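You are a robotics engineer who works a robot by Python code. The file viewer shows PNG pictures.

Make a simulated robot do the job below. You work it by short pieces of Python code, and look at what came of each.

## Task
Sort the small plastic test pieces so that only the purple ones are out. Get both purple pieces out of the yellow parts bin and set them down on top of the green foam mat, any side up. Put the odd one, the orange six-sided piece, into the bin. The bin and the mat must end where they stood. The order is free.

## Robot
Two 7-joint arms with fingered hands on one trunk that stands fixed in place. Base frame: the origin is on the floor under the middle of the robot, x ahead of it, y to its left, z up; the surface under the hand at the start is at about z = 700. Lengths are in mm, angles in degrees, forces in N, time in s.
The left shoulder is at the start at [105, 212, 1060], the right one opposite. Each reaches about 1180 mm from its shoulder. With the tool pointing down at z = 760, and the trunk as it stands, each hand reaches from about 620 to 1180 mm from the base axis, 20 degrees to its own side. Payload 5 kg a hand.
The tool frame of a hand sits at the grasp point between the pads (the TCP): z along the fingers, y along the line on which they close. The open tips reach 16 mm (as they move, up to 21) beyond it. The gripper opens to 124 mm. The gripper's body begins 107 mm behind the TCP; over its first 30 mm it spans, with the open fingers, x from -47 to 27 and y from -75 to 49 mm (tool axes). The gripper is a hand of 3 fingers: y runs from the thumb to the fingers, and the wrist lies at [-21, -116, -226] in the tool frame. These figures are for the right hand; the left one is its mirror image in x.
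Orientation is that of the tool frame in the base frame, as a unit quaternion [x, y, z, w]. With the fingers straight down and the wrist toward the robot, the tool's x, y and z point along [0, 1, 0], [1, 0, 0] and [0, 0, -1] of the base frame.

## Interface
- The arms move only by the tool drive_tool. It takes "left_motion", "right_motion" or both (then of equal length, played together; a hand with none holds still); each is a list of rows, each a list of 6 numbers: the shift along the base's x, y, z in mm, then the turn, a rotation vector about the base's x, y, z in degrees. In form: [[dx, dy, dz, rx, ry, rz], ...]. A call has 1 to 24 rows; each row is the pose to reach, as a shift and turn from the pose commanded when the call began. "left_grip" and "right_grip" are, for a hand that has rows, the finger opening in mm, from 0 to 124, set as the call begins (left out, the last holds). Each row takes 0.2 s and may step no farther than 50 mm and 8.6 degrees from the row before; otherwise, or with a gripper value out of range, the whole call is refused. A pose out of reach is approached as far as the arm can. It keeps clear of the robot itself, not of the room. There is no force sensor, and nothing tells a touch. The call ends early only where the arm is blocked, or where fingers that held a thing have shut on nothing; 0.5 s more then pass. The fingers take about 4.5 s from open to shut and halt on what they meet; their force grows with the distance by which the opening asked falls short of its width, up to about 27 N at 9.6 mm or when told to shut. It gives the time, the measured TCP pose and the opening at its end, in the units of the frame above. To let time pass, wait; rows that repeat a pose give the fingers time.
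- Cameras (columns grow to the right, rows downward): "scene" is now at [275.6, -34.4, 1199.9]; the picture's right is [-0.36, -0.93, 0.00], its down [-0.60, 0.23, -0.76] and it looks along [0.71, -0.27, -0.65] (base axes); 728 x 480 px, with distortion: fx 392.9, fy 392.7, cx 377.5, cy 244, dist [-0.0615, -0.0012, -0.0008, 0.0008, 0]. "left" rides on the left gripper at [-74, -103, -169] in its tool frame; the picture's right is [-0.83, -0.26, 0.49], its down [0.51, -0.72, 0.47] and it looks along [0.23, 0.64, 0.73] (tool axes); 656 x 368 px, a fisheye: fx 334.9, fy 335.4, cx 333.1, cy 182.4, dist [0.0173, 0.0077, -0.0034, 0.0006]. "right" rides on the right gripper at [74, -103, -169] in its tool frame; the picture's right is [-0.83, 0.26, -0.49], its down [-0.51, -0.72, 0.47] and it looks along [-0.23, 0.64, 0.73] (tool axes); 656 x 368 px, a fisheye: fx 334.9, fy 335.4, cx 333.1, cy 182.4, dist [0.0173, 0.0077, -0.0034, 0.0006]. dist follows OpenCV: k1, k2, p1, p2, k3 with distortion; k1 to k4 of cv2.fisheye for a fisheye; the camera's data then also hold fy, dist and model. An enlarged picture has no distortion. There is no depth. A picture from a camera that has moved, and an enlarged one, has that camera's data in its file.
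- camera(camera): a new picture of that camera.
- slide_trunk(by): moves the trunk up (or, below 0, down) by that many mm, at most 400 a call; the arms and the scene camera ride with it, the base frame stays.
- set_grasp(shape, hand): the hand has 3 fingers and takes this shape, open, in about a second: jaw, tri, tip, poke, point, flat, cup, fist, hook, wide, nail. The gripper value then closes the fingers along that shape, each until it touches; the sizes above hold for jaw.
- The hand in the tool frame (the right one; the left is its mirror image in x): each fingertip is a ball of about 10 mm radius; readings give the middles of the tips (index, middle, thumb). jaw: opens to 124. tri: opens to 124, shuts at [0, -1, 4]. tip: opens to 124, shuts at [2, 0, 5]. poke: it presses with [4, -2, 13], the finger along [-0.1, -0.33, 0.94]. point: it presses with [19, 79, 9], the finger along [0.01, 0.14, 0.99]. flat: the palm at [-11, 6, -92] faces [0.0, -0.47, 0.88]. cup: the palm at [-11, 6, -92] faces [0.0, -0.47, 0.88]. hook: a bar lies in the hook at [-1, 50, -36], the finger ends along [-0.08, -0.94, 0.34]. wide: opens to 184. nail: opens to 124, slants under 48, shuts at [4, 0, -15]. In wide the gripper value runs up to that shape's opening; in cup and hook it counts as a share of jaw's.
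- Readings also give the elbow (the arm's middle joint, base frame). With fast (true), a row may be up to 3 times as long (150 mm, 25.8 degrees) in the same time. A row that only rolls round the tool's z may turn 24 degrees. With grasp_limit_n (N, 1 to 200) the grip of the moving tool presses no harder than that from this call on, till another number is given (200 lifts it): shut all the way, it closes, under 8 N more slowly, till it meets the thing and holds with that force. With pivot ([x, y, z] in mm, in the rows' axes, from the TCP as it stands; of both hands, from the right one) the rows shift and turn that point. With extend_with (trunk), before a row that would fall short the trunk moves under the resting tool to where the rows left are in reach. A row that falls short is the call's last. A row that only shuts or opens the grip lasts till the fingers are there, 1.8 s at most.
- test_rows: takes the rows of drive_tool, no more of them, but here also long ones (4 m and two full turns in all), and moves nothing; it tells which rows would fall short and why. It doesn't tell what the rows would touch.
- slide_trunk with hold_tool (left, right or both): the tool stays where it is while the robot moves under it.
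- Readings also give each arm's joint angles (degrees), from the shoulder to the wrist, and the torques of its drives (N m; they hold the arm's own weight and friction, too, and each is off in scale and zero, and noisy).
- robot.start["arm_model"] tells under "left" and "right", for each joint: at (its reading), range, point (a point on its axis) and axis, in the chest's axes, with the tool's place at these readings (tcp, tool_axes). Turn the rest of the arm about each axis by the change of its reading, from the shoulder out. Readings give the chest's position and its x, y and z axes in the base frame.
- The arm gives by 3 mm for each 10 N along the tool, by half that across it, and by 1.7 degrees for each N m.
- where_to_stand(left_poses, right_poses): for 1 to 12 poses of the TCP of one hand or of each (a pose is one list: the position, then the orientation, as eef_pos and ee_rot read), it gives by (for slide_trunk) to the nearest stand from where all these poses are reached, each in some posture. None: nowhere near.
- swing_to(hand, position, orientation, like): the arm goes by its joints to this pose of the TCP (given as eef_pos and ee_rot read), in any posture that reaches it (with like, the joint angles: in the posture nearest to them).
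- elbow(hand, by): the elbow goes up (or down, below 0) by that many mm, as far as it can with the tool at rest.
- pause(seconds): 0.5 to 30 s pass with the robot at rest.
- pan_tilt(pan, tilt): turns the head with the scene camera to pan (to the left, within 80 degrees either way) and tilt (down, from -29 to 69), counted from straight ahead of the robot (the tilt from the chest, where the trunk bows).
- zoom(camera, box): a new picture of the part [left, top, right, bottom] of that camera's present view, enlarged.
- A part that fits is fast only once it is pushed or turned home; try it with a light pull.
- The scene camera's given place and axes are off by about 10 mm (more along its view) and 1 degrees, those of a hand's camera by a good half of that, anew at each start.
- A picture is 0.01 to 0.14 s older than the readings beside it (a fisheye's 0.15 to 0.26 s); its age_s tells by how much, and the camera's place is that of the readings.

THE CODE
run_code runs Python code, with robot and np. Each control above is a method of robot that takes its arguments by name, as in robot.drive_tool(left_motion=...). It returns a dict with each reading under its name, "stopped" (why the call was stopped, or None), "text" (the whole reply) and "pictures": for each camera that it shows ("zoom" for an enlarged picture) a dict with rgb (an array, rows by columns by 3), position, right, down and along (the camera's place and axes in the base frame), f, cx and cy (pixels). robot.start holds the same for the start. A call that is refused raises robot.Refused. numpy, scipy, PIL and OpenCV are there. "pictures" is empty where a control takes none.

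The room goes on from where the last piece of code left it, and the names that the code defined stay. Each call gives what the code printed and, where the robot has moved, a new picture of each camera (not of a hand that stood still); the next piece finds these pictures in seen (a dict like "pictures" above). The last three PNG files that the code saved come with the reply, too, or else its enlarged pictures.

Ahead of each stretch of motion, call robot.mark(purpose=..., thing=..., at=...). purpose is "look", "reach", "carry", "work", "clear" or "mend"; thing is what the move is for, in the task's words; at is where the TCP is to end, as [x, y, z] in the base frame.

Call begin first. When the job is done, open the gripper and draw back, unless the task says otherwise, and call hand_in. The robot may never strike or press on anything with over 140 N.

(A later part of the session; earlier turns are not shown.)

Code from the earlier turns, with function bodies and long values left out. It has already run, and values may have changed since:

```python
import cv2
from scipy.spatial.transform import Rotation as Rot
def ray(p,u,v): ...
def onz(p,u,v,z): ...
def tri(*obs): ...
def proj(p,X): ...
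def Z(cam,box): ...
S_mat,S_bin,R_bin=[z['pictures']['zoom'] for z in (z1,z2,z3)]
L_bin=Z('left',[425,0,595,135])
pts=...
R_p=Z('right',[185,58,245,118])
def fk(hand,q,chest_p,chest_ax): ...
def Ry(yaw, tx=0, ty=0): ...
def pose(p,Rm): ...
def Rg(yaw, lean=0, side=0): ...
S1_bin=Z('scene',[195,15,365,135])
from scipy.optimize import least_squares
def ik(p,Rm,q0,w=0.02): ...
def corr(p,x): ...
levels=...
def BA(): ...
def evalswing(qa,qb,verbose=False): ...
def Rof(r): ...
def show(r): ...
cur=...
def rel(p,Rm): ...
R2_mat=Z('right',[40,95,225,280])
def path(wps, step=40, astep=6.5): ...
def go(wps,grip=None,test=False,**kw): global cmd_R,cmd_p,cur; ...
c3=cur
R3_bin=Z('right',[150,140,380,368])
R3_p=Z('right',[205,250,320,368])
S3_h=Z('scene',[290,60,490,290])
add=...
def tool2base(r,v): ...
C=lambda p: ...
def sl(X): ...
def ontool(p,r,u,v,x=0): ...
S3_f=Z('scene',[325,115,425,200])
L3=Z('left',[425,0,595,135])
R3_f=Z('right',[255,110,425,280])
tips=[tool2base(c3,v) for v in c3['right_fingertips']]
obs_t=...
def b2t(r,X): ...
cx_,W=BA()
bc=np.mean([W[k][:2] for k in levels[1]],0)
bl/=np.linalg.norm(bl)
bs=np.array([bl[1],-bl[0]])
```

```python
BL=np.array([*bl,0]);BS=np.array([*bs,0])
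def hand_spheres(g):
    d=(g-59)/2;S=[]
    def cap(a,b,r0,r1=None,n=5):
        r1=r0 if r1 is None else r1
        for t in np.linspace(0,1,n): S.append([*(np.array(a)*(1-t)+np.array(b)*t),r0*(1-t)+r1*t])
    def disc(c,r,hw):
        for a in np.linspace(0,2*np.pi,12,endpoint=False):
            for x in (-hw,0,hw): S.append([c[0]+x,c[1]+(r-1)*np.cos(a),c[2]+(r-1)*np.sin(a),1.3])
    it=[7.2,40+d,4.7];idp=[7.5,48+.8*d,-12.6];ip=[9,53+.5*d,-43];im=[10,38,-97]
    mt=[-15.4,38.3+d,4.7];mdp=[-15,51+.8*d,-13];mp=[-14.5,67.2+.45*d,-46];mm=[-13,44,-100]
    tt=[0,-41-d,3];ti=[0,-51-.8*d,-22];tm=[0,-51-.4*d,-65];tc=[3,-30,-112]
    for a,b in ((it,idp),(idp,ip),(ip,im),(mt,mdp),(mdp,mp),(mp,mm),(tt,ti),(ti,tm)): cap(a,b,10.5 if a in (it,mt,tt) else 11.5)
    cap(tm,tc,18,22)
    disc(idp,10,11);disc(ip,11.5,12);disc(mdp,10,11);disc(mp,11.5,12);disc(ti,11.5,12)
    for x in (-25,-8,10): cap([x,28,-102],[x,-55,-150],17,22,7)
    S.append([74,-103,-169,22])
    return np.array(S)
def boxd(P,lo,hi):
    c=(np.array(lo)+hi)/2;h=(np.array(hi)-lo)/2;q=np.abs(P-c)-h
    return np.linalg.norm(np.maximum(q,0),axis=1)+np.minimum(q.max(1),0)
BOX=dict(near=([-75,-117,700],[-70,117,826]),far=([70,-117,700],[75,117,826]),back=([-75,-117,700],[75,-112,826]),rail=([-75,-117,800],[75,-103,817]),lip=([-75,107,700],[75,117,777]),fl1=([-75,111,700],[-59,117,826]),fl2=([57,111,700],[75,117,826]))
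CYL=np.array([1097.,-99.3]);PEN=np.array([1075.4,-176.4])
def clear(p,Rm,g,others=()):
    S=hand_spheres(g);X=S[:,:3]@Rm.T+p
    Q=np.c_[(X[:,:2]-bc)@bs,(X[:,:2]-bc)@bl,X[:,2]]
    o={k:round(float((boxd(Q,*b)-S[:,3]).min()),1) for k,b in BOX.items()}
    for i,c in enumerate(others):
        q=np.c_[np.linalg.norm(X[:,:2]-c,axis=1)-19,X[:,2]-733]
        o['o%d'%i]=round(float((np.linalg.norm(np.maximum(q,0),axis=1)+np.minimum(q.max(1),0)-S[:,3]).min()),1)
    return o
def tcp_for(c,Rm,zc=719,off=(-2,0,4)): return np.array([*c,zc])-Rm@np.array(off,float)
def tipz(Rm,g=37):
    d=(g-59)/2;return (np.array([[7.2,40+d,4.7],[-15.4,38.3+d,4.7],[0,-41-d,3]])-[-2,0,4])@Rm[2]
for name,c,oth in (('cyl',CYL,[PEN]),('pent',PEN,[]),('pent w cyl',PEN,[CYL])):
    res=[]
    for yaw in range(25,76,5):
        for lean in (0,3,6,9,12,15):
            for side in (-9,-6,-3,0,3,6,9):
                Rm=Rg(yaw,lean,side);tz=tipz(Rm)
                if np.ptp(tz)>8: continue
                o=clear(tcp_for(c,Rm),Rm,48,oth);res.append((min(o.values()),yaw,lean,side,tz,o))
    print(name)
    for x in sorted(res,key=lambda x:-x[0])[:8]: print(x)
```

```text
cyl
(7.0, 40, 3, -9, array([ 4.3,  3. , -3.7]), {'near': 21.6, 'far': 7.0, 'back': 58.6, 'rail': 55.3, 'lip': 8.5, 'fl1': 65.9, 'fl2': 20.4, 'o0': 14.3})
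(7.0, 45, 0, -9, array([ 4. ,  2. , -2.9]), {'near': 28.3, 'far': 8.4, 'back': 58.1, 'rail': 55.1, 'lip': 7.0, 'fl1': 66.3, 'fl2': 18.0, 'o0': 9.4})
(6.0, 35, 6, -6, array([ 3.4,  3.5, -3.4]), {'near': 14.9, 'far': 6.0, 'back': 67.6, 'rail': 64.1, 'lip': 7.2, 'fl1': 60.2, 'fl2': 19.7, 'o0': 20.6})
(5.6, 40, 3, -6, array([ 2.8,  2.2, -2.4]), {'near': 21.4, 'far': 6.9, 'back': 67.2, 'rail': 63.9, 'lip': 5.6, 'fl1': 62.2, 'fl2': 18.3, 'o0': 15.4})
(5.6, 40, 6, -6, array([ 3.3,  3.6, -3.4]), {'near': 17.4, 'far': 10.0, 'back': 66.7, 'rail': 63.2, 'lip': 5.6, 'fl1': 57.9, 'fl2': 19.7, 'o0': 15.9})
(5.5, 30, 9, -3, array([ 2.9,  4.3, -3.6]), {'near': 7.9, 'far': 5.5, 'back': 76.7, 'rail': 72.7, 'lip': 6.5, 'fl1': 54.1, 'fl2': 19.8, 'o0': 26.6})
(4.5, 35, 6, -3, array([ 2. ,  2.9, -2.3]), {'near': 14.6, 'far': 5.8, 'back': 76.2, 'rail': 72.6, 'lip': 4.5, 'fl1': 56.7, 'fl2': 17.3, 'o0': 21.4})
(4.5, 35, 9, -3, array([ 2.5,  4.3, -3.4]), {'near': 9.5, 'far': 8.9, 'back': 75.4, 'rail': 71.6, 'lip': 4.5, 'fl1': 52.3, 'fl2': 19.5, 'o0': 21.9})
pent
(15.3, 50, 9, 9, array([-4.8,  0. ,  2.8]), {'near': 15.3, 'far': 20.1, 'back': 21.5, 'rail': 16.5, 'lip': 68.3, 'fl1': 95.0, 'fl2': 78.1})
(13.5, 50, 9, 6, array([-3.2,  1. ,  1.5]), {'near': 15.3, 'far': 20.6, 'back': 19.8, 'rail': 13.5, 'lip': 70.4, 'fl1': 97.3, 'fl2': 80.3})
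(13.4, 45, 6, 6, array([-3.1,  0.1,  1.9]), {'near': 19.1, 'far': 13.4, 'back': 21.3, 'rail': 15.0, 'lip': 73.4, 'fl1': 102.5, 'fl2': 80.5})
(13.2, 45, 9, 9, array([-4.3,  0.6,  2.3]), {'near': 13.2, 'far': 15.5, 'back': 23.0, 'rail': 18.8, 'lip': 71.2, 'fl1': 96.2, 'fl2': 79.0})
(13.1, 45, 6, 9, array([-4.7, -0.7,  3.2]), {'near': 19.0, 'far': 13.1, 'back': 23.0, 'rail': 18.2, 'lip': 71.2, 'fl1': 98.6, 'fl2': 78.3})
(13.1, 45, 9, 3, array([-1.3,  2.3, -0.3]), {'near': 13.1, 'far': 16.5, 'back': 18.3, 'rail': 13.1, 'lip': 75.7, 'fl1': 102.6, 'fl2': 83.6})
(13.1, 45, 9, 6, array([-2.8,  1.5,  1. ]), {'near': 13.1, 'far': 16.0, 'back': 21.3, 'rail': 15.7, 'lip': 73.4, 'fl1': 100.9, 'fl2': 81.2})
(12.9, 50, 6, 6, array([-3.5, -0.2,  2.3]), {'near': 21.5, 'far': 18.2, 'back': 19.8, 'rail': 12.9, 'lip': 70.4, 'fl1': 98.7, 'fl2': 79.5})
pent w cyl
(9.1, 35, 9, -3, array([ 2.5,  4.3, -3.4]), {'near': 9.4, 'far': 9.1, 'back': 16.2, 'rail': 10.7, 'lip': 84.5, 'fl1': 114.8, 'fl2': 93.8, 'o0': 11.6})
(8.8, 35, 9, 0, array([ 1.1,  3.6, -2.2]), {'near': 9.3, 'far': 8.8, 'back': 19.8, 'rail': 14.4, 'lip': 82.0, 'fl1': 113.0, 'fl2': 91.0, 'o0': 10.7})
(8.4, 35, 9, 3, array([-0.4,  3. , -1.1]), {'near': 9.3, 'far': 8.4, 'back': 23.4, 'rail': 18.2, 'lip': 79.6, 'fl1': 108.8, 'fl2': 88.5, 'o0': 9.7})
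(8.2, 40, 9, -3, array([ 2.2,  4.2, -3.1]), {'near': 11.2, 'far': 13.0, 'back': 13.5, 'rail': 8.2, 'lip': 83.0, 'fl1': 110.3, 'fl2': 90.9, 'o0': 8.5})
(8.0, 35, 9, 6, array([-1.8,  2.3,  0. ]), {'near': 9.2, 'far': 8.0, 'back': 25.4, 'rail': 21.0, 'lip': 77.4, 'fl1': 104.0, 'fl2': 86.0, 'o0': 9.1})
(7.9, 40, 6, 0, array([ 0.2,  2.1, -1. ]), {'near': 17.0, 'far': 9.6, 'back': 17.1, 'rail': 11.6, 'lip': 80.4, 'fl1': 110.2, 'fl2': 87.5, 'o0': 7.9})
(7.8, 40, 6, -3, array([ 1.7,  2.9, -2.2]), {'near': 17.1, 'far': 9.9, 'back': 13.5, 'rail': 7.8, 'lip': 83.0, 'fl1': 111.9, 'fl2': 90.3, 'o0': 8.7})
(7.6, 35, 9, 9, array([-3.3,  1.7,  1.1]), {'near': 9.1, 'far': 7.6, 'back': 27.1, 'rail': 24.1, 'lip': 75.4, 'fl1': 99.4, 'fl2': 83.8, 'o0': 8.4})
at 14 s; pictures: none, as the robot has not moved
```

```python
Rc=Rg(40,4,-8);pc=tcp_for(CYL,Rc,720)
print(pc,tipz(Rc))
for dz in (130,100,70,40,20,0): print(dz,clear(pc+[0,0,dz],Rc,49,[PEN]))
t=robot.test_rows(right_motion=path([(pc+[-3,0,125],Rc),(pc,Rc,25)]))['text'];print(t)
if 'every row is in reach' in t:
    robot.mark(purpose='reach',thing='round purple piece in the bin',at=[float(x) for x in pc])
    go([(pc+[-3,0,125],Rc),(pc+[0,0,40],Rc,22)],grip=49)
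    R4=Z('right',[240,150,420,330]);R4['cam']='right'
    L4=Z('left',[425,0,595,135]);L4['cam']='left'
```

```text
[1095.3  -98.2  724. ] [ 4.   3.2 -3.6]
130 {'near': 43.4, 'far': 37.0, 'back': 104.8, 'rail': 100.0, 'lip': 73.3, 'fl1': 75.4, 'fl2': 51.4, 'o0': 107.9}
100 {'near': 27.2, 'far': 21.4, 'back': 97.4, 'rail': 89.9, 'lip': 46.5, 'fl1': 69.6, 'fl2': 36.3, 'o0': 79.9}
70 {'near': 25.3, 'far': 16.8, 'back': 90.6, 'rail': 84.4, 'lip': 25.2, 'fl1': 67.9, 'fl2': 26.4, 'o0': 53.7}
40 {'near': 20.3, 'far': 7.9, 'back': 85.6, 'rail': 78.8, 'lip': 11.8, 'fl1': 66.6, 'fl2': 20.2, 'o0': 32.8}
20 {'near': 20.3, 'far': 7.9, 'back': 72.3, 'rail': 71.5, 'lip': 11.0, 'fl1': 66.5, 'fl2': 20.2, 'o0': 22.2}
0 {'near': 20.3, 'far': 7.9, 'back': 61.7, 'rail': 58.6, 'lip': 7.3, 'fl1': 63.2, 'fl2': 20.2, 'o0': 15.0}
every row is in reach
right fingertips at the last pose, as now bent (base frame): [[1121.0, -66.0, 725.0], [1135.0, -84.0, 725.0], [1065.0, -124.0, 715.0]]
stopped None t 16.4
  right_eef_pos [1094.8, -99.0, 764.9]
  right_ee_rot [0.418, 0.905, 0.074, 0.025]
  right_finger_gap 47.6
  right_fingertips [[8.6, 33.8, 5.3], [-15.9, 34.3, 4.4], [0.5, -34.6, 4.0]]
  right_joint angles [138.8, 26.8, -74.9, 57.2, 92.3, -59.1, -11.9]
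  right_joint torques [53.18, -2.79, 14.47, 2.07, 0.49, 1.25, 0.37]
  right_elbow [606.4, -398.0, 866.2]
  chest position [149.7, 0.0, 861.4]
  left_eef_pos [762.1, 197.5, 1047.8]
  err [-0.5 -0.8  0.9] [-0.2 -0.2  0.1]
at 16 s; pictures: scene, right, 244_zoom.png, 245_zoom.png
```

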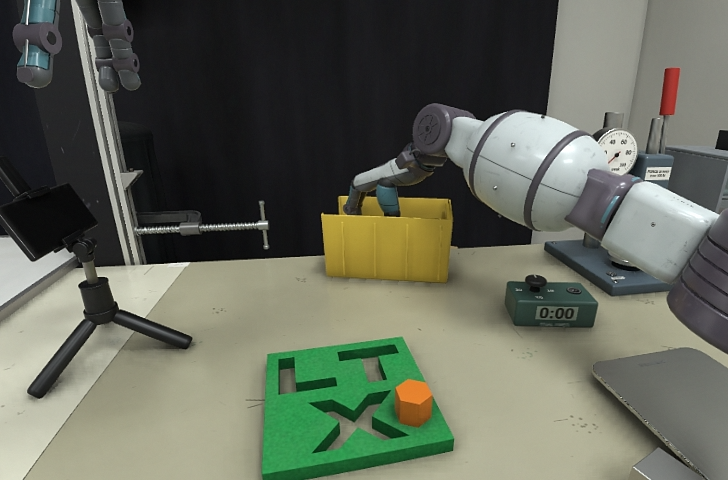

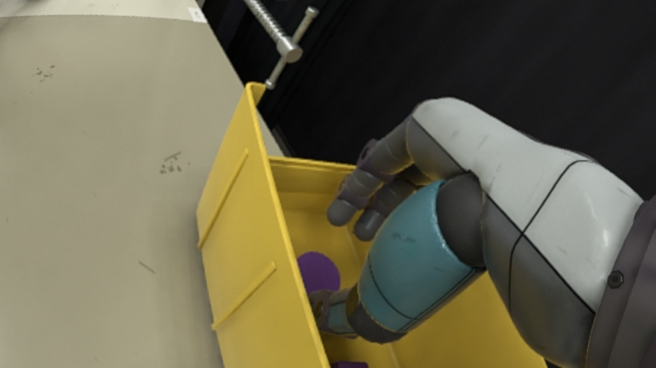

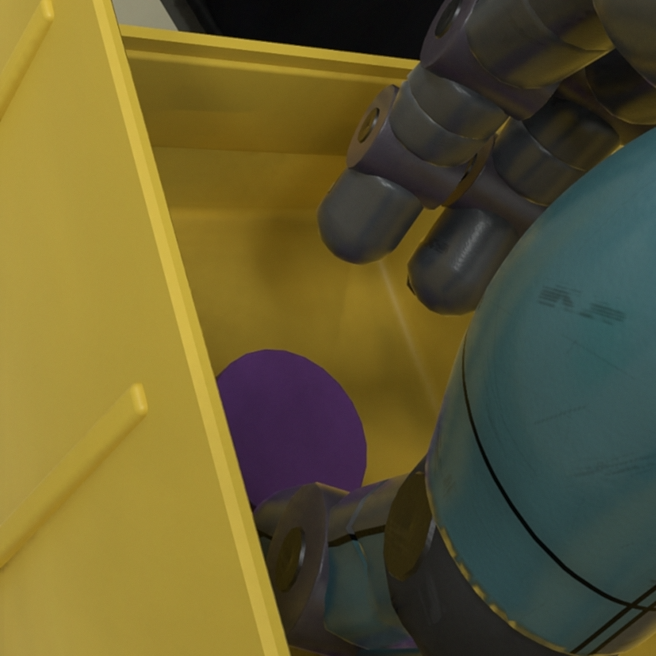

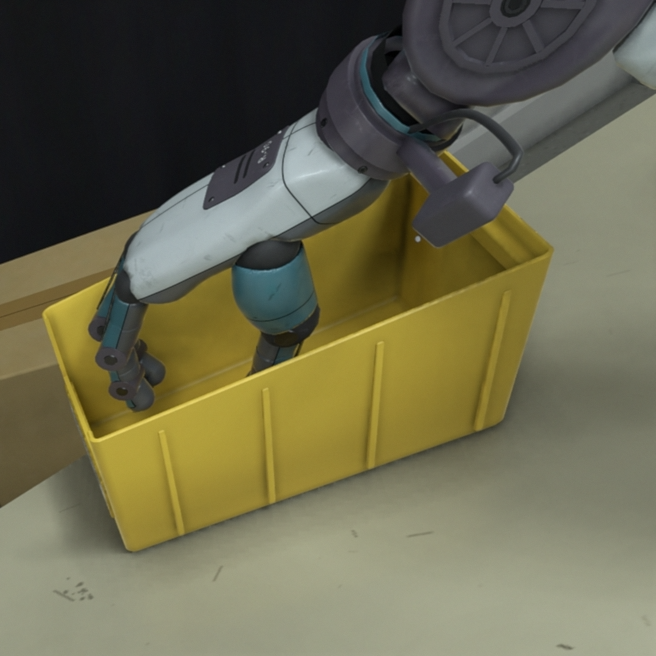

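```python
c4=cur
for z in (728,731,734,737):
    Vc=np.array([onz(C(R4),u,v,z) for u,v in [(219,374),(243,354),(270,349),(300,355),(330,375),(353,403),(366,440),(364,476)]])
    s=least_squares(lambda a:np.linalg.norm(Vc[:,:2]-a[:2],axis=1)-a[2],[*CYL,18])
    V3=np.array([onz(C(R3_p),u,v,z) for u,v in [(405,67),(480,158),(405,241),(336,150),(460,95),(460,212),(355,210),(357,90)]])
    s3=least_squares(lambda a:np.linalg.norm(V3[:,:2]-a[:2],axis=1)-a[2],[*CYL,18])
    print(z,s.x,s3.x)
print(proj(C(R4),np.array([W['rib1'],W['rib2']]+[tool2base(c4,v) for v in c4['right_fingertips']])))
q,e,PP=ik(pc,Rc,np.array(cur['right_joint angles']));print(q,e,PP)
# free places on the mat
zm=719.5
poly=lambda L:np.array([onz(C(S_mat),u,v,zm)[:2] for u,v in L],np.float32)
outer=poly([(128,148),(452,44),(575,278),(191,429)])
holes=[poly([(160,156),(198,144),(218,209),(307,180),(315,202),(183,247)]),poly([(301,112),(436,69),(447,92),(400,108),(426,166),(385,180),(360,121),(309,136)]),poly([(257,254),(309,236),(361,254),(388,207),(437,190),(402,259),(485,287),(431,307),(375,290),(342,343),(286,364),(334,284)])]
def free(x,y): return min([cv2.pointPolygonTest(outer,(x,y),True)]+[-cv2.pointPolygonTest(h,(x,y),True) for h in holes])
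G=sorted([(free(float(x),float(y)),x,y) for x in range(600,810,1) for y in range(-130,70,1)],reverse=True);best=[]
for g in G:
    if all(np.hypot(g[1]-b[1],g[2]-b[2])>35 for b in best): best.append(g)
    if len(best)>5: break
print(best)
```

```text
728 [1102.4 -100.5   19.5] [1099.4  -98.4   19. ]
731 [1100.1 -101.    19.2] [1097.6  -99.    18.8]
734 [1097.8 -101.4   18.9] [1095.7  -99.7   18.6]
737 [1095.5 -101.9   18.6] [1093.9 -100.4   18.4]
[[ 25.9  -0.8]
 [112.8 389.6]
 [346.3 210.6]
 [443.6 263.3]
 [282.4 538.8]]
[136.1  27.3 -75.4  58.2  91.6 -56.5 -12. ] 0.0005052913635535685 [[ 163.3 -128.   846.7]
 [ 163.3 -211.7  846.7]
 [ 290.8 -277.5  844.1]
 [ 604.5 -400.1  846.7]
 [ 743.2 -361.2  869.4]
 [ 998.3 -214.3  928.5]
 [1027.9 -188.2  890.2]]
[(31.42134482697984, 659, 22), (29.630972704849956, 670, -93), (26.762049000557006, 763, 3), (21.589323466573717, 711, -98), (20.368089101293844, 746, -96), (19.501380307954246, 691, 37)]
at 16 s; pictures: none, as the robot has not moved
```

```python
pc=tcp_for([1097.6,-99.9],Rc,720.5)
if go([(pc,Rc,14)]):
    go([(pc,Rc)],grip=20,grasp_limit_n=10)
R5=Z('right',[240,150,420,330]);R5['cam']='right'
L5=Z('left',[425,0,595,135]);L5['cam']='left'
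```

```text
stopped None t 17.5
  right_eef_pos [1096.3, -98.2, 726.4]
  right_ee_rot [0.418, 0.905, 0.074, 0.024]
  right_finger_gap 47.5
  right_fingertips [[8.6, 33.8, 5.3], [-15.9, 34.3, 4.4], [0.5, -34.6, 4.0]]
  right_joint angles [135.9, 27.1, -74.5, 57.9, 91.0, -57.1, -12.2]
  right_joint torques [51.15, -1.09, 13.85, 2.33, 0.28, 1.1, 0.48]
  right_elbow [607.8, -398.9, 847.8]
  chest position [149.7, 0.2, 861.4]
  left_eef_pos [762.2, 197.8, 1047.6]
  err [0.4 0.6 1.9] [-0.1 -0.1  0.1]
stopped None t 18.9
  right_eef_pos [1096.0, -98.7, 725.9]
  right_ee_rot [0.418, 0.905, 0.073, 0.024]
  right_finger_gap 28.3
  right_fingertips [[9.1, 24.9, 4.8], [-15.9, 23.4, 5.1], [0.2, -27.6, 4.3]]
  right_joint angles [135.9, 27.2, -74.5, 58.1, 90.9, -57.0, -12.2]
  right_joint torques [52.81, -2.59, 14.16, 1.86, 0.38, 1.1, 0.42]
  right_elbow [604.8, -402.1, 847.9]
  chest position [149.8, 0.0, 861.4]
  left_eef_pos [762.3, 197.5, 1047.6]
  err [0.1 0.1 1.4] [-0.2 -0.1  0.1]
at 19 s; pictures: scene, right, 251_zoom.png, 252_zoom.png
```

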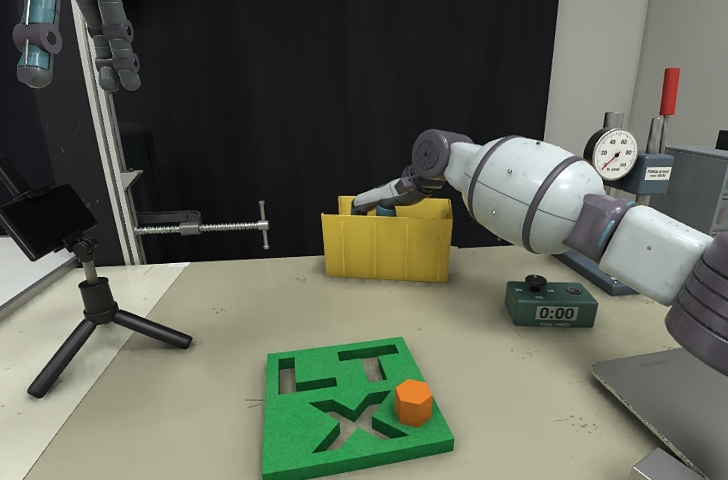

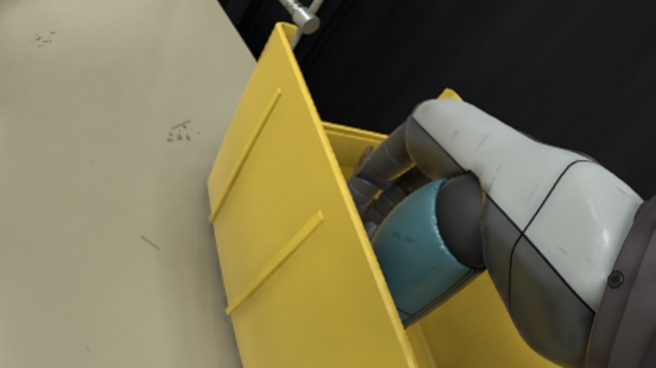

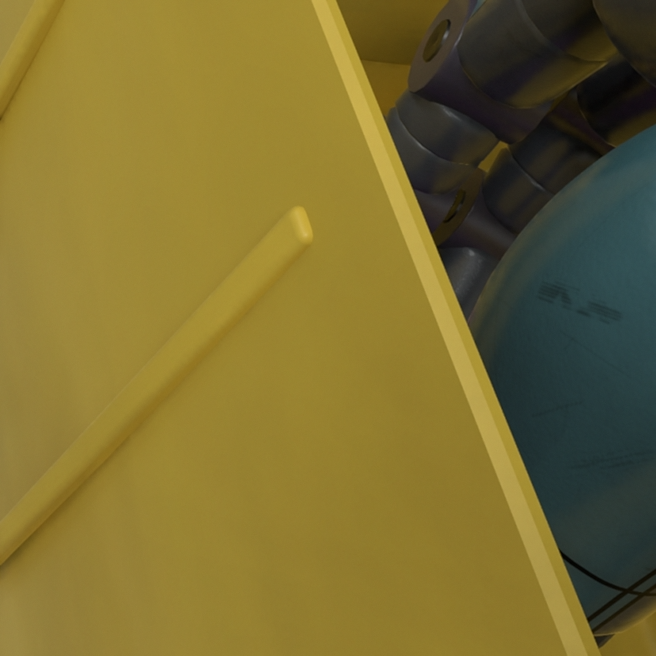

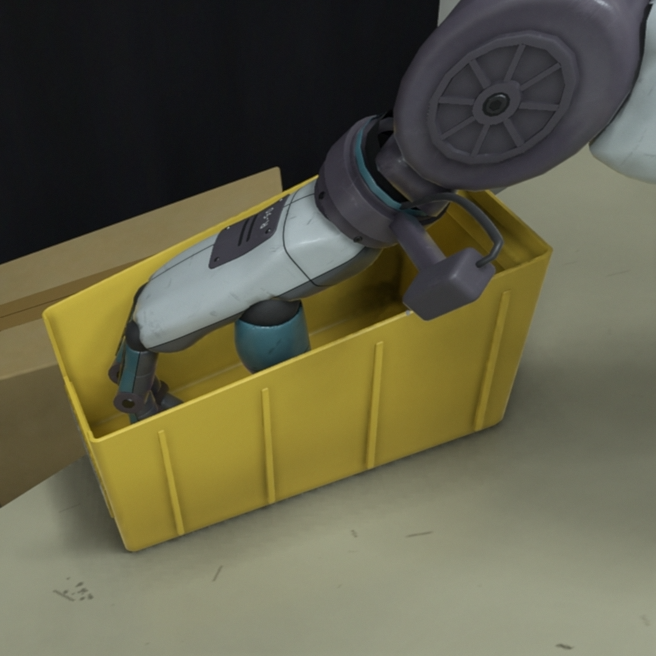

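```python
cg=cur
robot.mark(purpose='carry',thing='round purple piece to the green foam mat',at=[657,23,738])
go([(pc+[0,0,50],Rc,17)])
R6=Z('right',[260,170,420,330]);R6['cam']='right'
```

```text
stopped None t 20.0
  right_eef_pos [1094.9, -98.8, 775.0]
  right_ee_rot [0.418, 0.905, 0.073, 0.023]
  right_finger_gap 28.0
  right_fingertips [[9.1, 24.9, 4.8], [-15.9, 23.4, 5.1], [0.2, -27.6, 4.3]]
  right_joint angles [139.6, 26.4, -74.9, 56.4, 92.7, -59.7, -12.1]
  right_joint torques [53.88, -2.11, 14.33, 2.05, 0.25, 1.37, 0.52]
  right_elbow [606.4, -393.9, 874.3]
  chest position [149.9, -0.1, 861.2]
  left_eef_pos [762.3, 197.5, 1047.6]
  err [-1.   0.   0.5] [-0.2  0.1  0.1]
at 20 s; pictures: scene, right, 256_zoom.png
```

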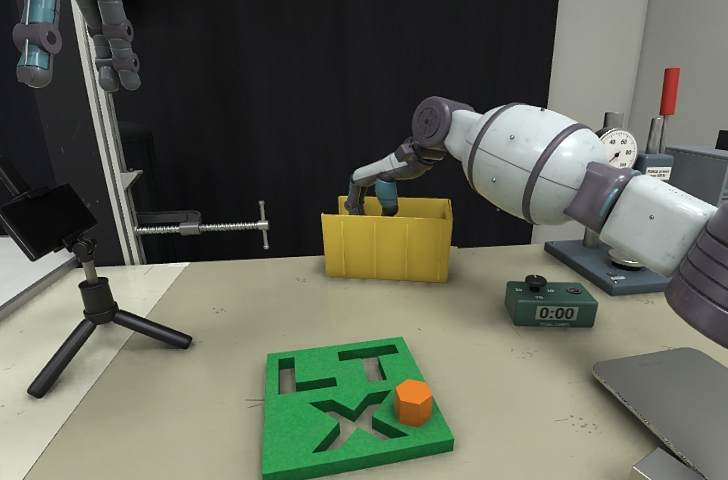

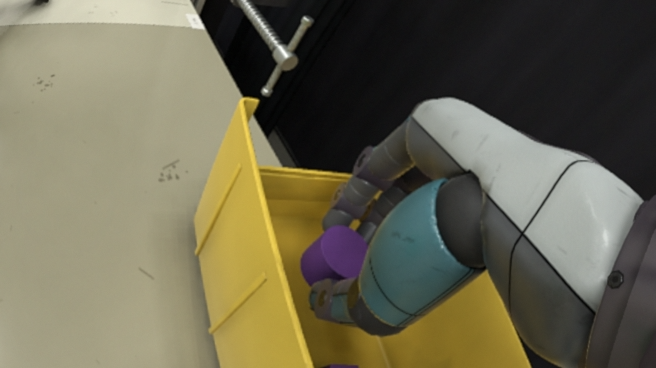

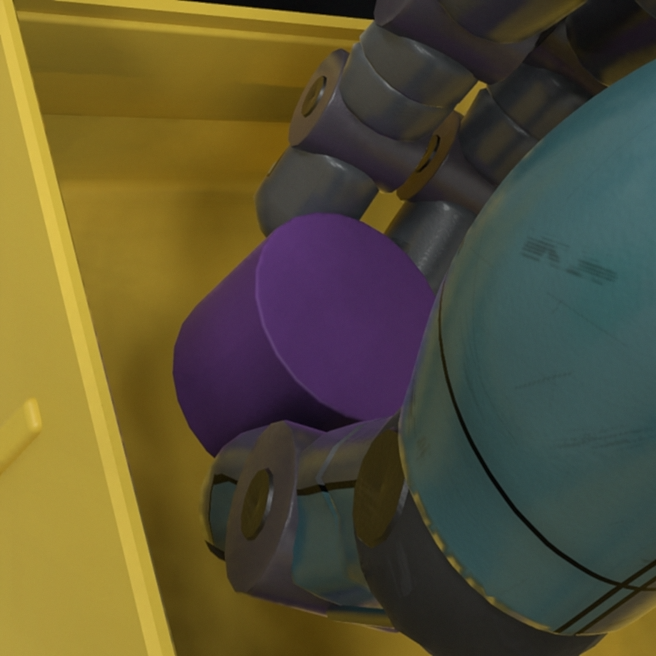

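```python
def fitcyl(p,r,top,bot,rad=18.7,h=30):
    Rm=Rof(r);t=np.array(r['right_eef_pos'])
    def f(a):
        n=np.array([a[3],a[4],1]);n/=np.linalg.norm(n);res=[]
        for L,c in ((top,a[:3]+n*h/2),(bot,a[:3]-n*h/2)):
            for u,v in L:
                o,d=ray(C(p),u,v);X=o+d*((c-o)@n)/(d@n);res.append(np.linalg.norm(X-c)-rad)
        return res
    s=least_squares(f,[*t,0,0]);n=np.array([s.x[3],s.x[4],1]);n/=np.linalg.norm(n)
    print('centre',s.x[:3],'tilt',np.degrees(s.x[3:]),'res',np.array(s.fun),'tool',b2t(r,s.x[:3]))
    return b2t(r,s.x[:3]),Rm.T@n
ct,nt=fitcyl(R6,cur,[(256,275),(265,243),(293,219),(325,213),(360,222),(395,245),(425,279),(262,320),(280,358),(310,393),(345,414),(375,419)],[(181,325),(173,365),(180,403),(195,433),(212,455)])
Rp=Rc
pl=np.array([659,22,719+15])-Rp@ct
print(pl)
go([(pc+[-2,0,125],Rc,28),(pc+[-25,5,150],Rc,36),(pc+[-75,18,155],Rc,30),([760,-5,850],Rp,42),(pl+[25,-6,70],Rp,35),(pl+[0,0,28],Rp,20)])
R7=Z('right',[220,160,420,360]);R7['cam']='right'
S7=Z('scene',[215,290,415,480]);S7['cam']='scene'
```

```text
centre [1100.4  -99.1  763.5] tilt [-0.7 -1.1] res [ 0.   0.2 -0.1 -0.  -0.1 -0.1  0.2 -0.1 -0.1  0.1  0.1 -0.2  0.2 -0.  -0.1 -0.1  0.1] tool [-4.   2.3 11.9]
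[653.5  22.2 745.5]
stopped None t 24.3
  right_eef_pos [654.0, 21.9, 773.5]
  right_ee_rot [0.419, 0.905, 0.074, 0.024]
  right_finger_gap 28.6
  right_fingertips [[7.3, 25.1, 6.0], [-15.1, 21.8, 4.2], [-0.2, -27.0, 3.8]]
  right_joint angles [145.7, 45.6, -79.0, 133.5, 70.8, -67.9, 54.2]
  right_joint torques [32.12, -2.94, 14.22, -4.09, -1.05, 0.96, 0.45]
  right_elbow [519.4, -529.4, 902.6]
  chest position [149.8, 0.0, 861.5]
  left_eef_pos [762.0, 197.0, 1047.5]
  err [ 0.5 -0.3  0. ] [-0.1 -0.1  0. ]
at 24 s; pictures: scene, right, 260_zoom.png, 261_zoom.png
```

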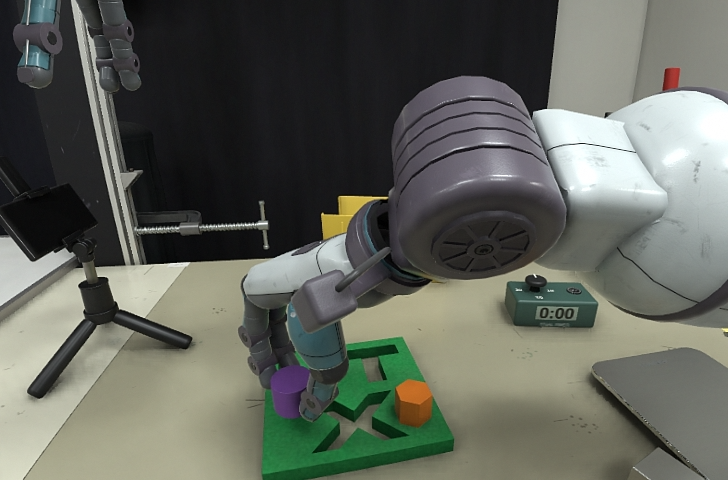

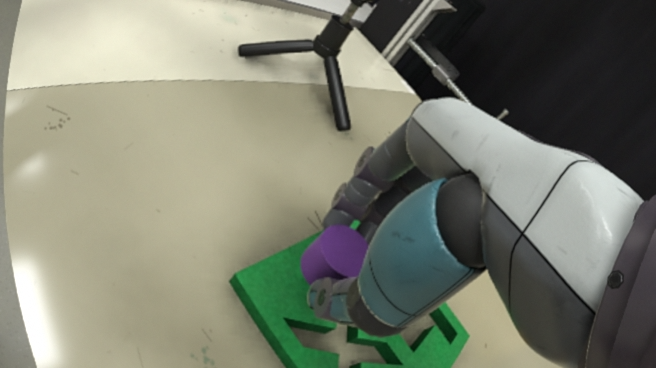

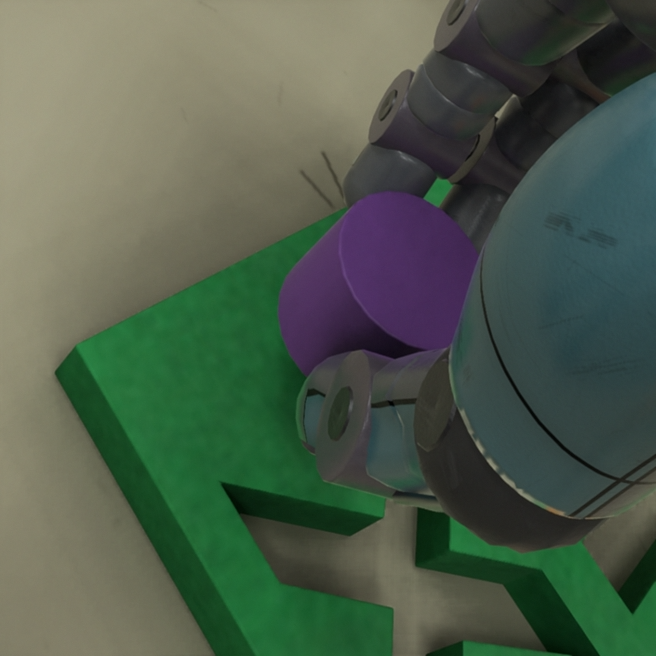

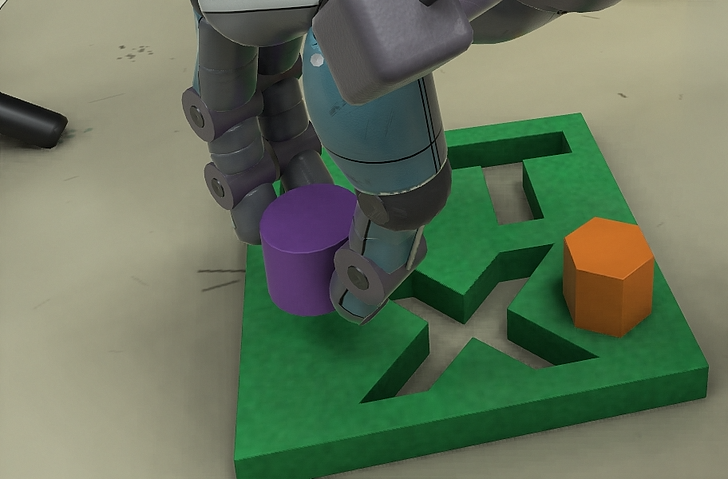

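```python
c7=cur
for n,o in dict(NL=[(R7,76,343),(S7,234,460)],Xnl=[(R7,219,481),(S7,359,403)]).items(): print(n,tri(*[(C(p),u,v) for p,u,v in o]))
obs=[(R7,1,[(340,240),(350,210),(372,195),(398,192),(430,203),(460,228),(345,275),(362,305),(390,334),(420,348)]),(R7,-1,[(286,282),(279,315),(286,345),(303,372)]),
(S7,1,[(261,226),(272,202),(295,188),(320,183),(345,188),(266,241),(285,251),(310,253),(335,246)]),(S7,-1,[(270,296),(281,309),(305,316),(330,312)])]
def fitcyl2(obs,x0):
    def f(a):
        n=np.array([a[3],a[4],1]);n/=np.linalg.norm(n);res=[]
        for p,sg,L in obs:
            c=a[:3]+sg*n*a[6]/2
            for u,v in L:
                o,d=ray(C(p),u,v);X=o+d*((c-o)@n)/(d@n);res.append(np.linalg.norm(X-c)-a[5])
        return res
    s=least_squares(f,[*x0,0,0,18.7,30]);print(s.x[:3],np.degrees(s.x[3:5]),s.x[5:],np.array(s.fun));return s.x
a=fitcyl2(obs,[659,22,762])
# mat thickness
for zt in (716,719):
    T=onz(C(S7),708,366,zt);o,d=ray(C(S7),706,396);k=((T-o)[:2]@d[:2])/(d[:2]@d[:2]);print(T,o+k*d)
    T=onz(C(R7),76,343,zt);o,d=ray(C(R7),55,372);k=((T-o)[:2]@d[:2])/(d[:2]@d[:2]);print(T,o+k*d)
pts['mat_NL']+=[(R7,76,343),(S7,234,460)];pts['X_nl']+=[(R7,219,481),(S7,359,403)];pts['mat_NR']+=[(S7,708,366)];pts['mat_FR']+=[(S7,581,112)];pts['X_nr']+=[(S7,599,356)];pts['X_fr']+=[(S7,554,243)];pts['hex']+=[(S7,608,247)]
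pts['rib1']+=[(R4,46,6)];pts['rib2']+=[(R4,137,397),(R5,302,224)]
cx_,W=BA()
for k in W: print(k,W[k])
a=fitcyl2(obs,[659,22,762])
for n,o in dict(NL=[(R7,76,343),(S7,234,460)],Xnl=[(R7,219,481),(S7,359,403)]).items(): print(n,tri(*[(C(p),u,v) for p,u,v in o]))
```

```text
NL (array([609.7,  49.6, 719.8]), [0.4, 0.4])
Xnl (array([624. ,   6.9, 723.8]), [0.0, 0.0])
[648.1  20.1 775. ] [-4.1 -0.9] [17.3 29.9] [-0.3 -0.3 -0.9 -1.3 -1.8 -1.7 -0.3 -0.5  0.1  0.5 -0.7 -0.4 -0.2  0.1  1.2  1.2  0.9  0.9  0.7  1.3  0.2 -0.2 -0.3  1.2  0.8  0.1 -0.4]
[ 629.7 -128.4  716. ] [ 629.6 -128.6  700.3]
[611.4  50.2 716. ] [611.5  50.  699. ]
[ 627.1 -127.3  719. ] [ 627.  -127.5  703.5]
[610.   49.4 719. ] [610.1  49.2 702.2]
rms 0.8751064101179081 sd [0.6 0.5 0.7]
[[5.38, -9.6, -11.53, -0.28, -0.6, 0.02], [2.49, -3.99, -5.7, 0.09, -0.38, -0.33], [0.05, -3.5, -0.78, -0.07, -0.13, 0.12]]
mat_FL [785.9  65.8 719.3]
mat_FR [ 801.8 -111.5  719. ]
mat_NR [ 625.3 -127.8  718.9]
mat_NL [609.   49.3 718.9]
X_fl [691.9  11.7 719.5]
X_nl [626.1   6.7 718.9]
X_nr [634.6 -86.3 719.7]
X_fr [700.1 -79.1 719.2]
bin_NLtop [1044.8  -10.1  825.5]
bin_NRtop [ 983.1 -232.4  825.5]
bin_FRtop [1122.3 -271.2  825.6]
bin_FLtop [1184.6  -47.4  825.5]
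bin_NLbot [1047.5  -12.6  702.1]
bin_NRbot [ 986.8 -230.   702.1]
rib1 [1035.   -44.8  813.2]
rib2 [1019.5 -101.8  812.3]
rib3 [1002.1 -157.   813.1]
rib4 [ 986.2 -213.8  813.2]
hex [660.9 -95.1 749.7]
pentA [1093.1 -171.5  731.2]
pentB [1087.1 -192.9  731.2]
[650.1  20.2 772. ] [-3.  -0.3] [17.9 29.7] [-0.2 -0.2 -0.6 -0.9 -1.2 -1.2 -0.2 -0.4  0.   0.3 -0.6 -0.2 -0.1  0.1  0.7  0.9  0.7  0.7  0.4  0.8  0.1 -0.1 -0.   0.9  0.6  0.1 -0.3]
NL (array([608.9,  49.5, 719. ]), [0.2, 0.2])
Xnl (array([623.8,   6.6, 722.2]), [0.0, 0.0])
at 24 s; pictures: none, as the robot has not moved
```

```python
pl=np.array([654,22.5,741.5])
robot.mark(purpose='carry',thing='round purple piece onto the green foam mat',at=list(map(float,pl)))
go([(pl+[0,0,8],Rp,11),(pl,Rp,4.1)])
S8=Z('scene',[245,360,355,460]);S8['cam']='scene'
R8=Z('right',[260,170,420,330]);R8['cam']='right'
```

```text
stopped None t 25.7
  right_eef_pos [653.3, 22.3, 742.8]
  right_ee_rot [0.419, 0.905, 0.073, 0.024]
  right_finger_gap 28.6
  right_fingertips [[7.3, 25.1, 6.0], [-15.1, 21.8, 4.2], [-0.2, -27.0, 3.8]]
  right_joint angles [142.6, 45.9, -80.3, 134.7, 66.6, -67.2, 55.1]
  right_joint torques [32.38, -2.53, 14.24, -3.55, -1.11, 0.93, 0.42]
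  right_elbow [518.9, -530.9, 887.1]
  chest position [149.9, 0.0, 861.5]
  left_eef_pos [762.1, 197.1, 1047.4]
  err [-0.7 -0.2  1.3] [-0.2 -0.   0. ]
at 26 s; pictures: scene, right, 265_zoom.png, 266_zoom.png
```

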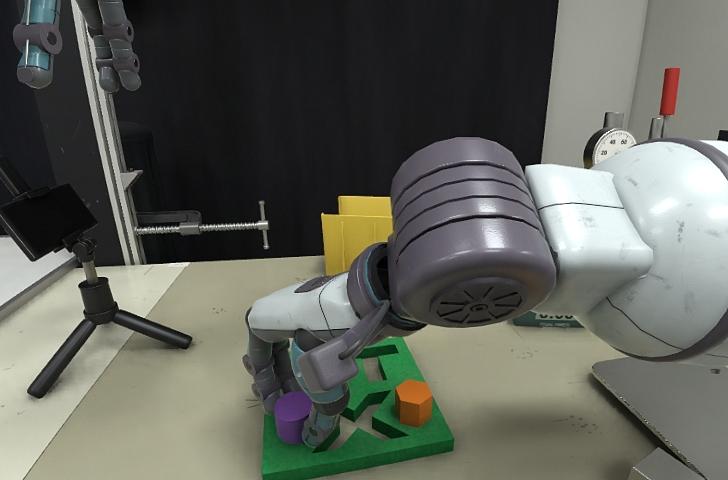

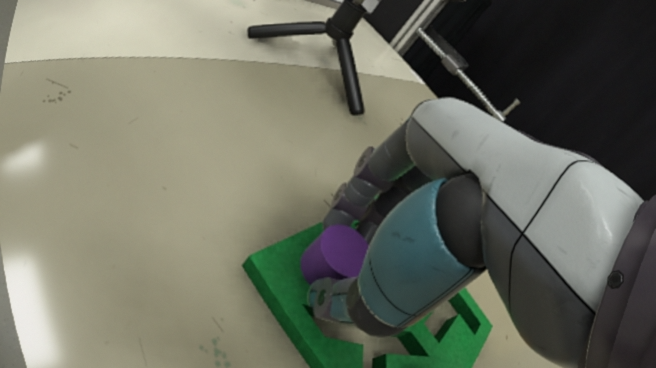

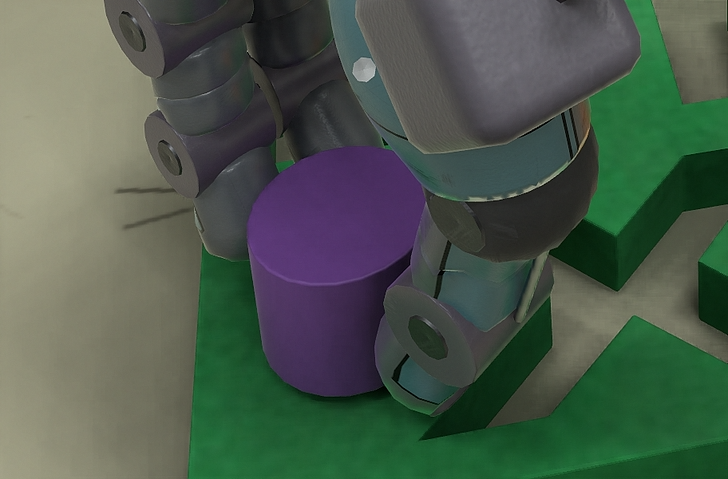

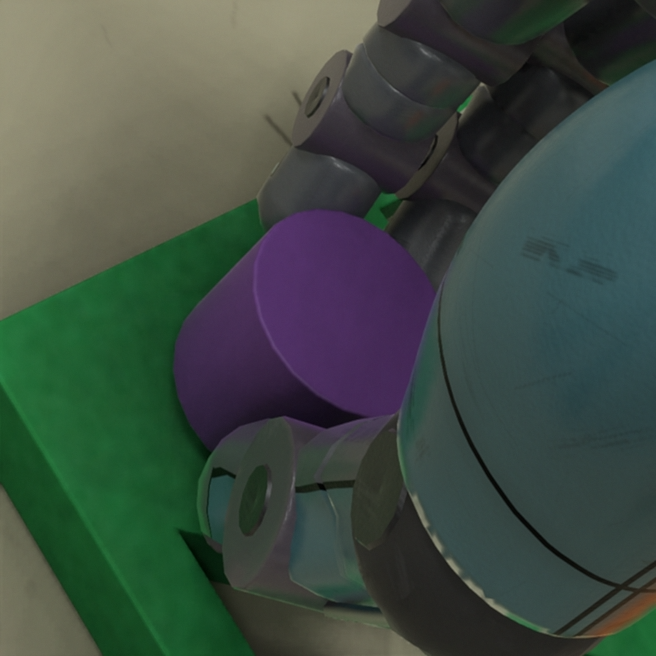

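```python
V=np.array([onz(C(S7),u,v,748) for u,v in [(594,217),(638,225),(654,255),(623,278),(577,269),(564,238)]])
ang=np.degrees(np.arctan2(*(V-V.mean(0))[:,1::-1].T));print(V.mean(0),ang,ang%60)
pl2=pl-[0,0,2]
go([(pl2,Rp)])
robot.mark(purpose='clear',thing='round purple piece on the mat',at=list(map(float,pl2+[0,0,45])))
go([(pl2,Rp)],grip=50)
HEX=np.array([661.5,-95.3]);hy=float(np.mean(ang%60)+30)
Rh=Rot.from_euler('z',hy-40,degrees=True).as_matrix()@Rc
ph=tcp_for(HEX,Rh,735.5,(-3.5,0,4));print(hy,ph)
robot.mark(purpose='reach',thing='orange six-sided piece',at=list(map(float,ph)))
go([(pl2+[0,0,38],Rp,19),(pl2+[0,-15,52],Rp,25),(ph+[0,15,52],Rh,32),(ph+[0,0,38],Rh,22)])
S9=Z('scene',[255,310,475,480]);S9['cam']='scene'
R9=Z('right',[220,150,420,350]);R9['cam']='right'
```

```text
[663.  -95.3 748. ] [   6.7  -54.6 -113.3 -174.1  125.8   66.9] [6.7 5.4 6.7 5.9 5.8 6.9]
stopped None t 26.3
  right_eef_pos [653.8, 22.0, 740.5]
  right_ee_rot [0.418, 0.905, 0.073, 0.023]
  right_finger_gap 28.6
  right_fingertips [[7.3, 25.1, 6.0], [-15.1, 21.8, 4.2], [-0.2, -27.0, 3.8]]
  right_joint angles [142.3, 45.9, -80.4, 134.7, 66.3, -67.1, 55.1]
  right_joint torques [32.63, -2.8, 14.69, -3.12, -1.05, 0.97, 0.52]
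  right_elbow [518.4, -529.1, 882.0]
  chest position [149.9, 0.0, 861.5]
  left_eef_pos [762.1, 197.0, 1047.4]
  err [-0.2 -0.5  1. ] [-0.2  0.1  0.1]
stopped None t 27.8
  right_eef_pos [653.8, 22.1, 740.7]
  right_ee_rot [0.419, 0.905, 0.074, 0.024]
  right_finger_gap 49.7
  right_fingertips [[7.6, 34.8, 5.7], [-14.7, 35.0, 4.2], [-0.4, -36.6, 4.0]]
  right_joint angles [142.3, 45.9, -80.4, 134.7, 66.3, -67.1, 55.1]
  right_joint torques [32.84, -3.34, 14.29, -3.16, -0.98, 0.9, 0.41]
  right_elbow [518.4, -529.1, 882.0]
  chest position [149.8, 0.0, 861.5]
  left_eef_pos [762.0, 197.1, 1047.4]
  err [-0.2 -0.4  1.2] [-0.1 -0.1  0. ]
36.22845008041546 [659.  -92.9 739.5]
stopped None t 29.7
  right_eef_pos [657.4, -92.3, 778.8]
  right_ee_rot [0.447, 0.891, 0.075, 0.025]
  right_finger_gap 50.0
  right_fingertips [[7.8, 33.9, 5.3], [-14.7, 35.0, 4.2], [-0.4, -36.6, 4.0]]
  right_joint angles [144.4, 61.3, -76.4, 136.1, 77.1, -65.4, 44.3]
  right_joint torques [27.62, -4.69, 13.31, -4.79, -0.72, 0.96, 0.49]
  right_elbow [420.1, -614.9, 888.9]
  chest position [149.8, 0.1, 861.3]
  left_eef_pos [762.0, 197.5, 1047.6]
  err [-1.6  0.6  1.3] [ 0.1 -0.   0.2]
at 30 s; pictures: scene, right, 274_zoom.png, 275_zoom.png
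```

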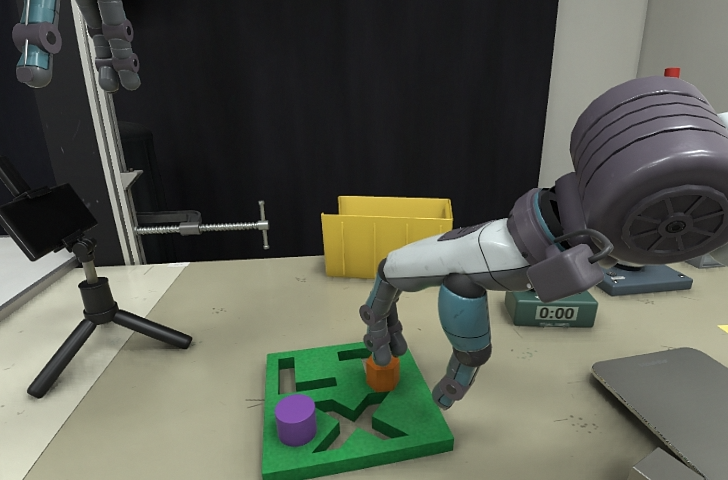

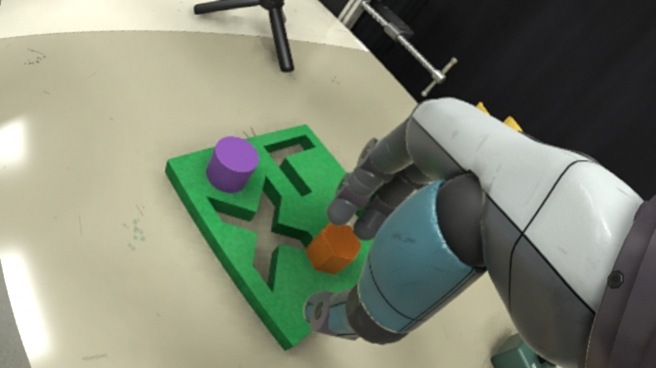

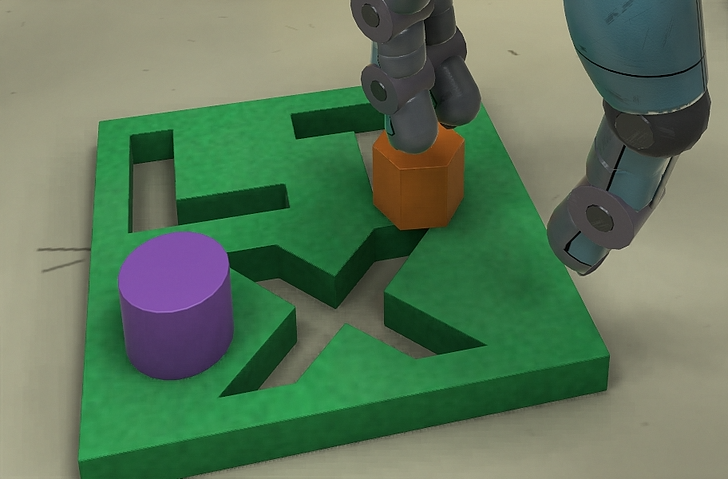

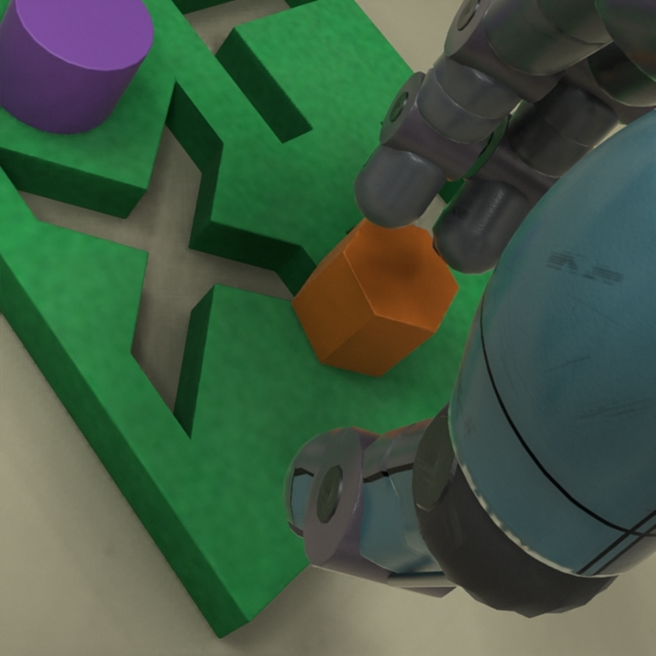

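```python
for n,o in dict(a=[(S9,400,169),(R9,343,250)],b=[(S9,445,166),(R9,375,316)],c=[(S9,464,139),(R9,433,332)],a0=[(S9,401,228),(R9,293,303)],b0=[(S9,446,226),(R9,322,362)],NR=[(S9,608,354),(R9,249,620)]).items(): print(n,tri(*[(C(p),u,v) for p,u,v in o]))
def fitpoly(V,n):
    def f(a):
        d=V[:,:2]-a[:2];an=np.arctan2(d[:,1],d[:,0]);k=np.round((an-a[3])/(2*np.pi/n));t=a[3]+k*2*np.pi/n
        return (d-a[2]*np.c_[np.cos(t),np.sin(t)]).ravel()
    c=least_squares(lambda a:np.linalg.norm(V[:,:2]-a[:2],axis=1)-a[2],[*V[:,:2].mean(0),19]).x
    s=least_squares(f,[*c,np.arctan2(V[0,1]-c[1],V[0,0]-c[0])]);return s.x[:2],s.x[2],np.degrees(s.x[3])%(360/n),np.abs(s.fun).max()
for z in (746,748,750):
    print(z,fitpoly(np.array([onz(C(S9),u,v,z) for u,v in [(373,144),(400,169),(445,166),(464,139)]]),6),fitpoly(np.array([onz(C(R9),u,v,z) for u,v in [(343,250),(375,316),(433,332),(459,286)]]),6))
print([onz(C(S9),u,v,719) for u,v in [(79,461),(608,354),(99,121)]])
S9b=Z('scene',[340,330,430,410]);S9b['cam']='scene'
```

```text
a (array([685.2, -65. , 752.1]), [4.9, 4.9])
b (array([681.8, -83. , 753.3]), [6.1, 6.1])
c (array([696.3, -93.6, 753.2]), [6.7, 6.7])
a0 (array([682.9, -65.6, 725.9]), [5.3, 5.3])
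b0 (array([678.8, -83.3, 728.3]), [5.7, 5.7])
NR (array([ 624. , -126.4,  721.3]), [0.0, 0.0])
746 (array([715.7, -74. ]), np.float64(18.740221796893398), np.float64(27.164789413931985), np.float64(0.4151496951440041)) (array([699.2, -78.7]), np.float64(18.729574302779383), np.float64(20.623586615102482), np.float64(0.6167229039547477))
748 (array([713. , -73.6]), np.float64(18.603815446378), np.float64(27.164789435976687), np.float64(0.4121279090933978)) (array([697.2, -79.1]), np.float64(18.533650025239766), np.float64(20.62358661399972), np.float64(0.6102715563313765))
750 (array([710.4, -73.2]), np.float64(18.467409088398885), np.float64(27.164789421112545), np.float64(0.4091061116807637)) (array([695.2, -79.4]), np.float64(18.33772574868218), np.float64(20.62358661326482), np.float64(0.6038202088995623))
[array([608.9,  49.3, 719. ]), array([ 626. , -127.2,  719. ]), array([786.5,  66.1, 719. ])]
at 30 s; pictures: 277_zoom.png
```

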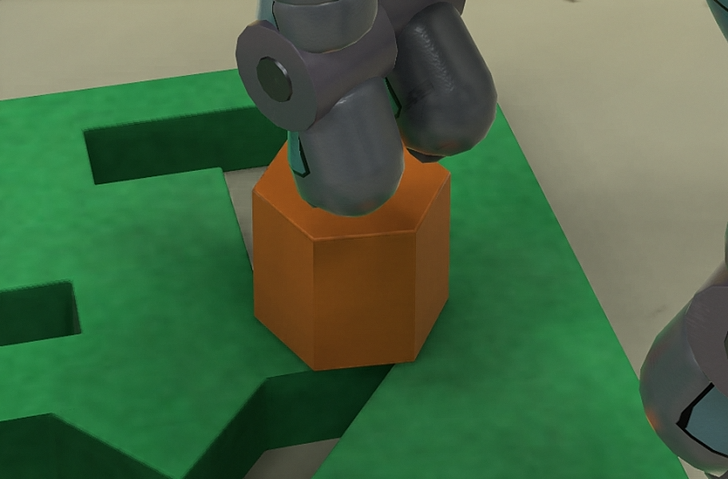

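```python
print(S9['age_s'],R9['age_s'])
S10=Z('scene',[255,310,475,480]);S10['cam']='scene'
R10=Z('right',[220,150,420,350]);R10['cam']='right'
print(S10['age_s'],R10['age_s'])
```

```text
0.02 0.164
0.023 0.164
at 30 s; pictures: 278_zoom.png, 279_zoom.png
```

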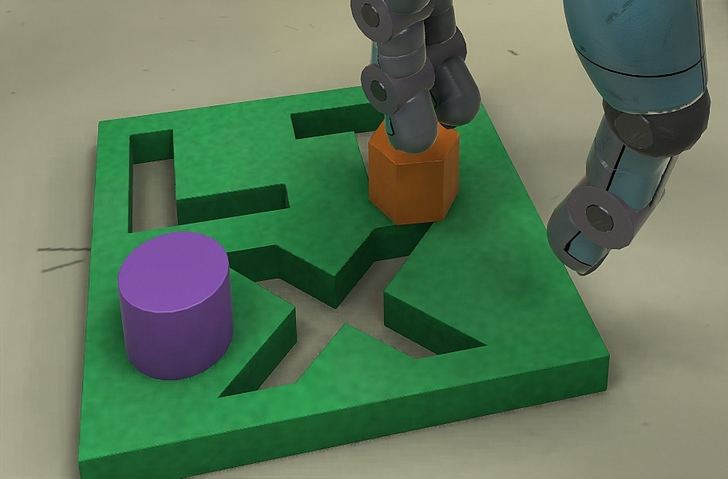

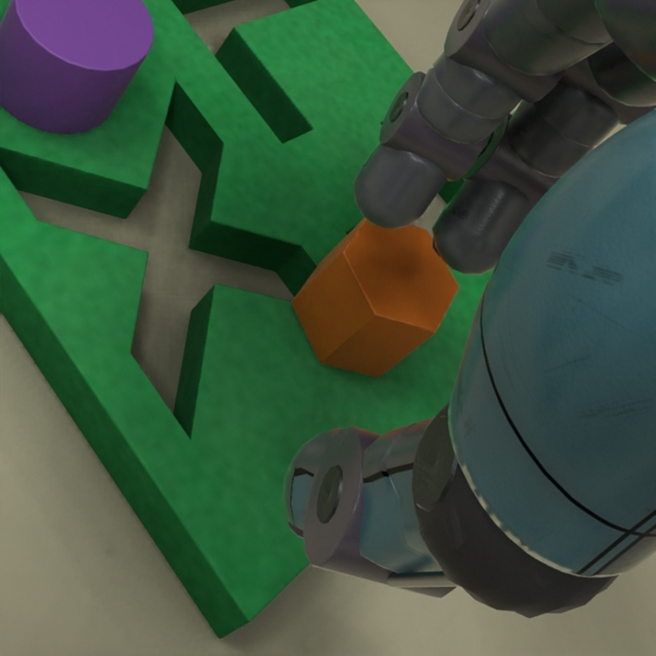

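```python
cur=robot.pause(seconds=1.0);print(cur['clock'])
S10=Z('scene',[255,310,475,480]);S10['cam']='scene'
R10=Z('right',[220,150,420,350]);R10['cam']='right'
```

```text
30.9
at 31 s; pictures: scene, 281_zoom.png, 282_zoom.png
```

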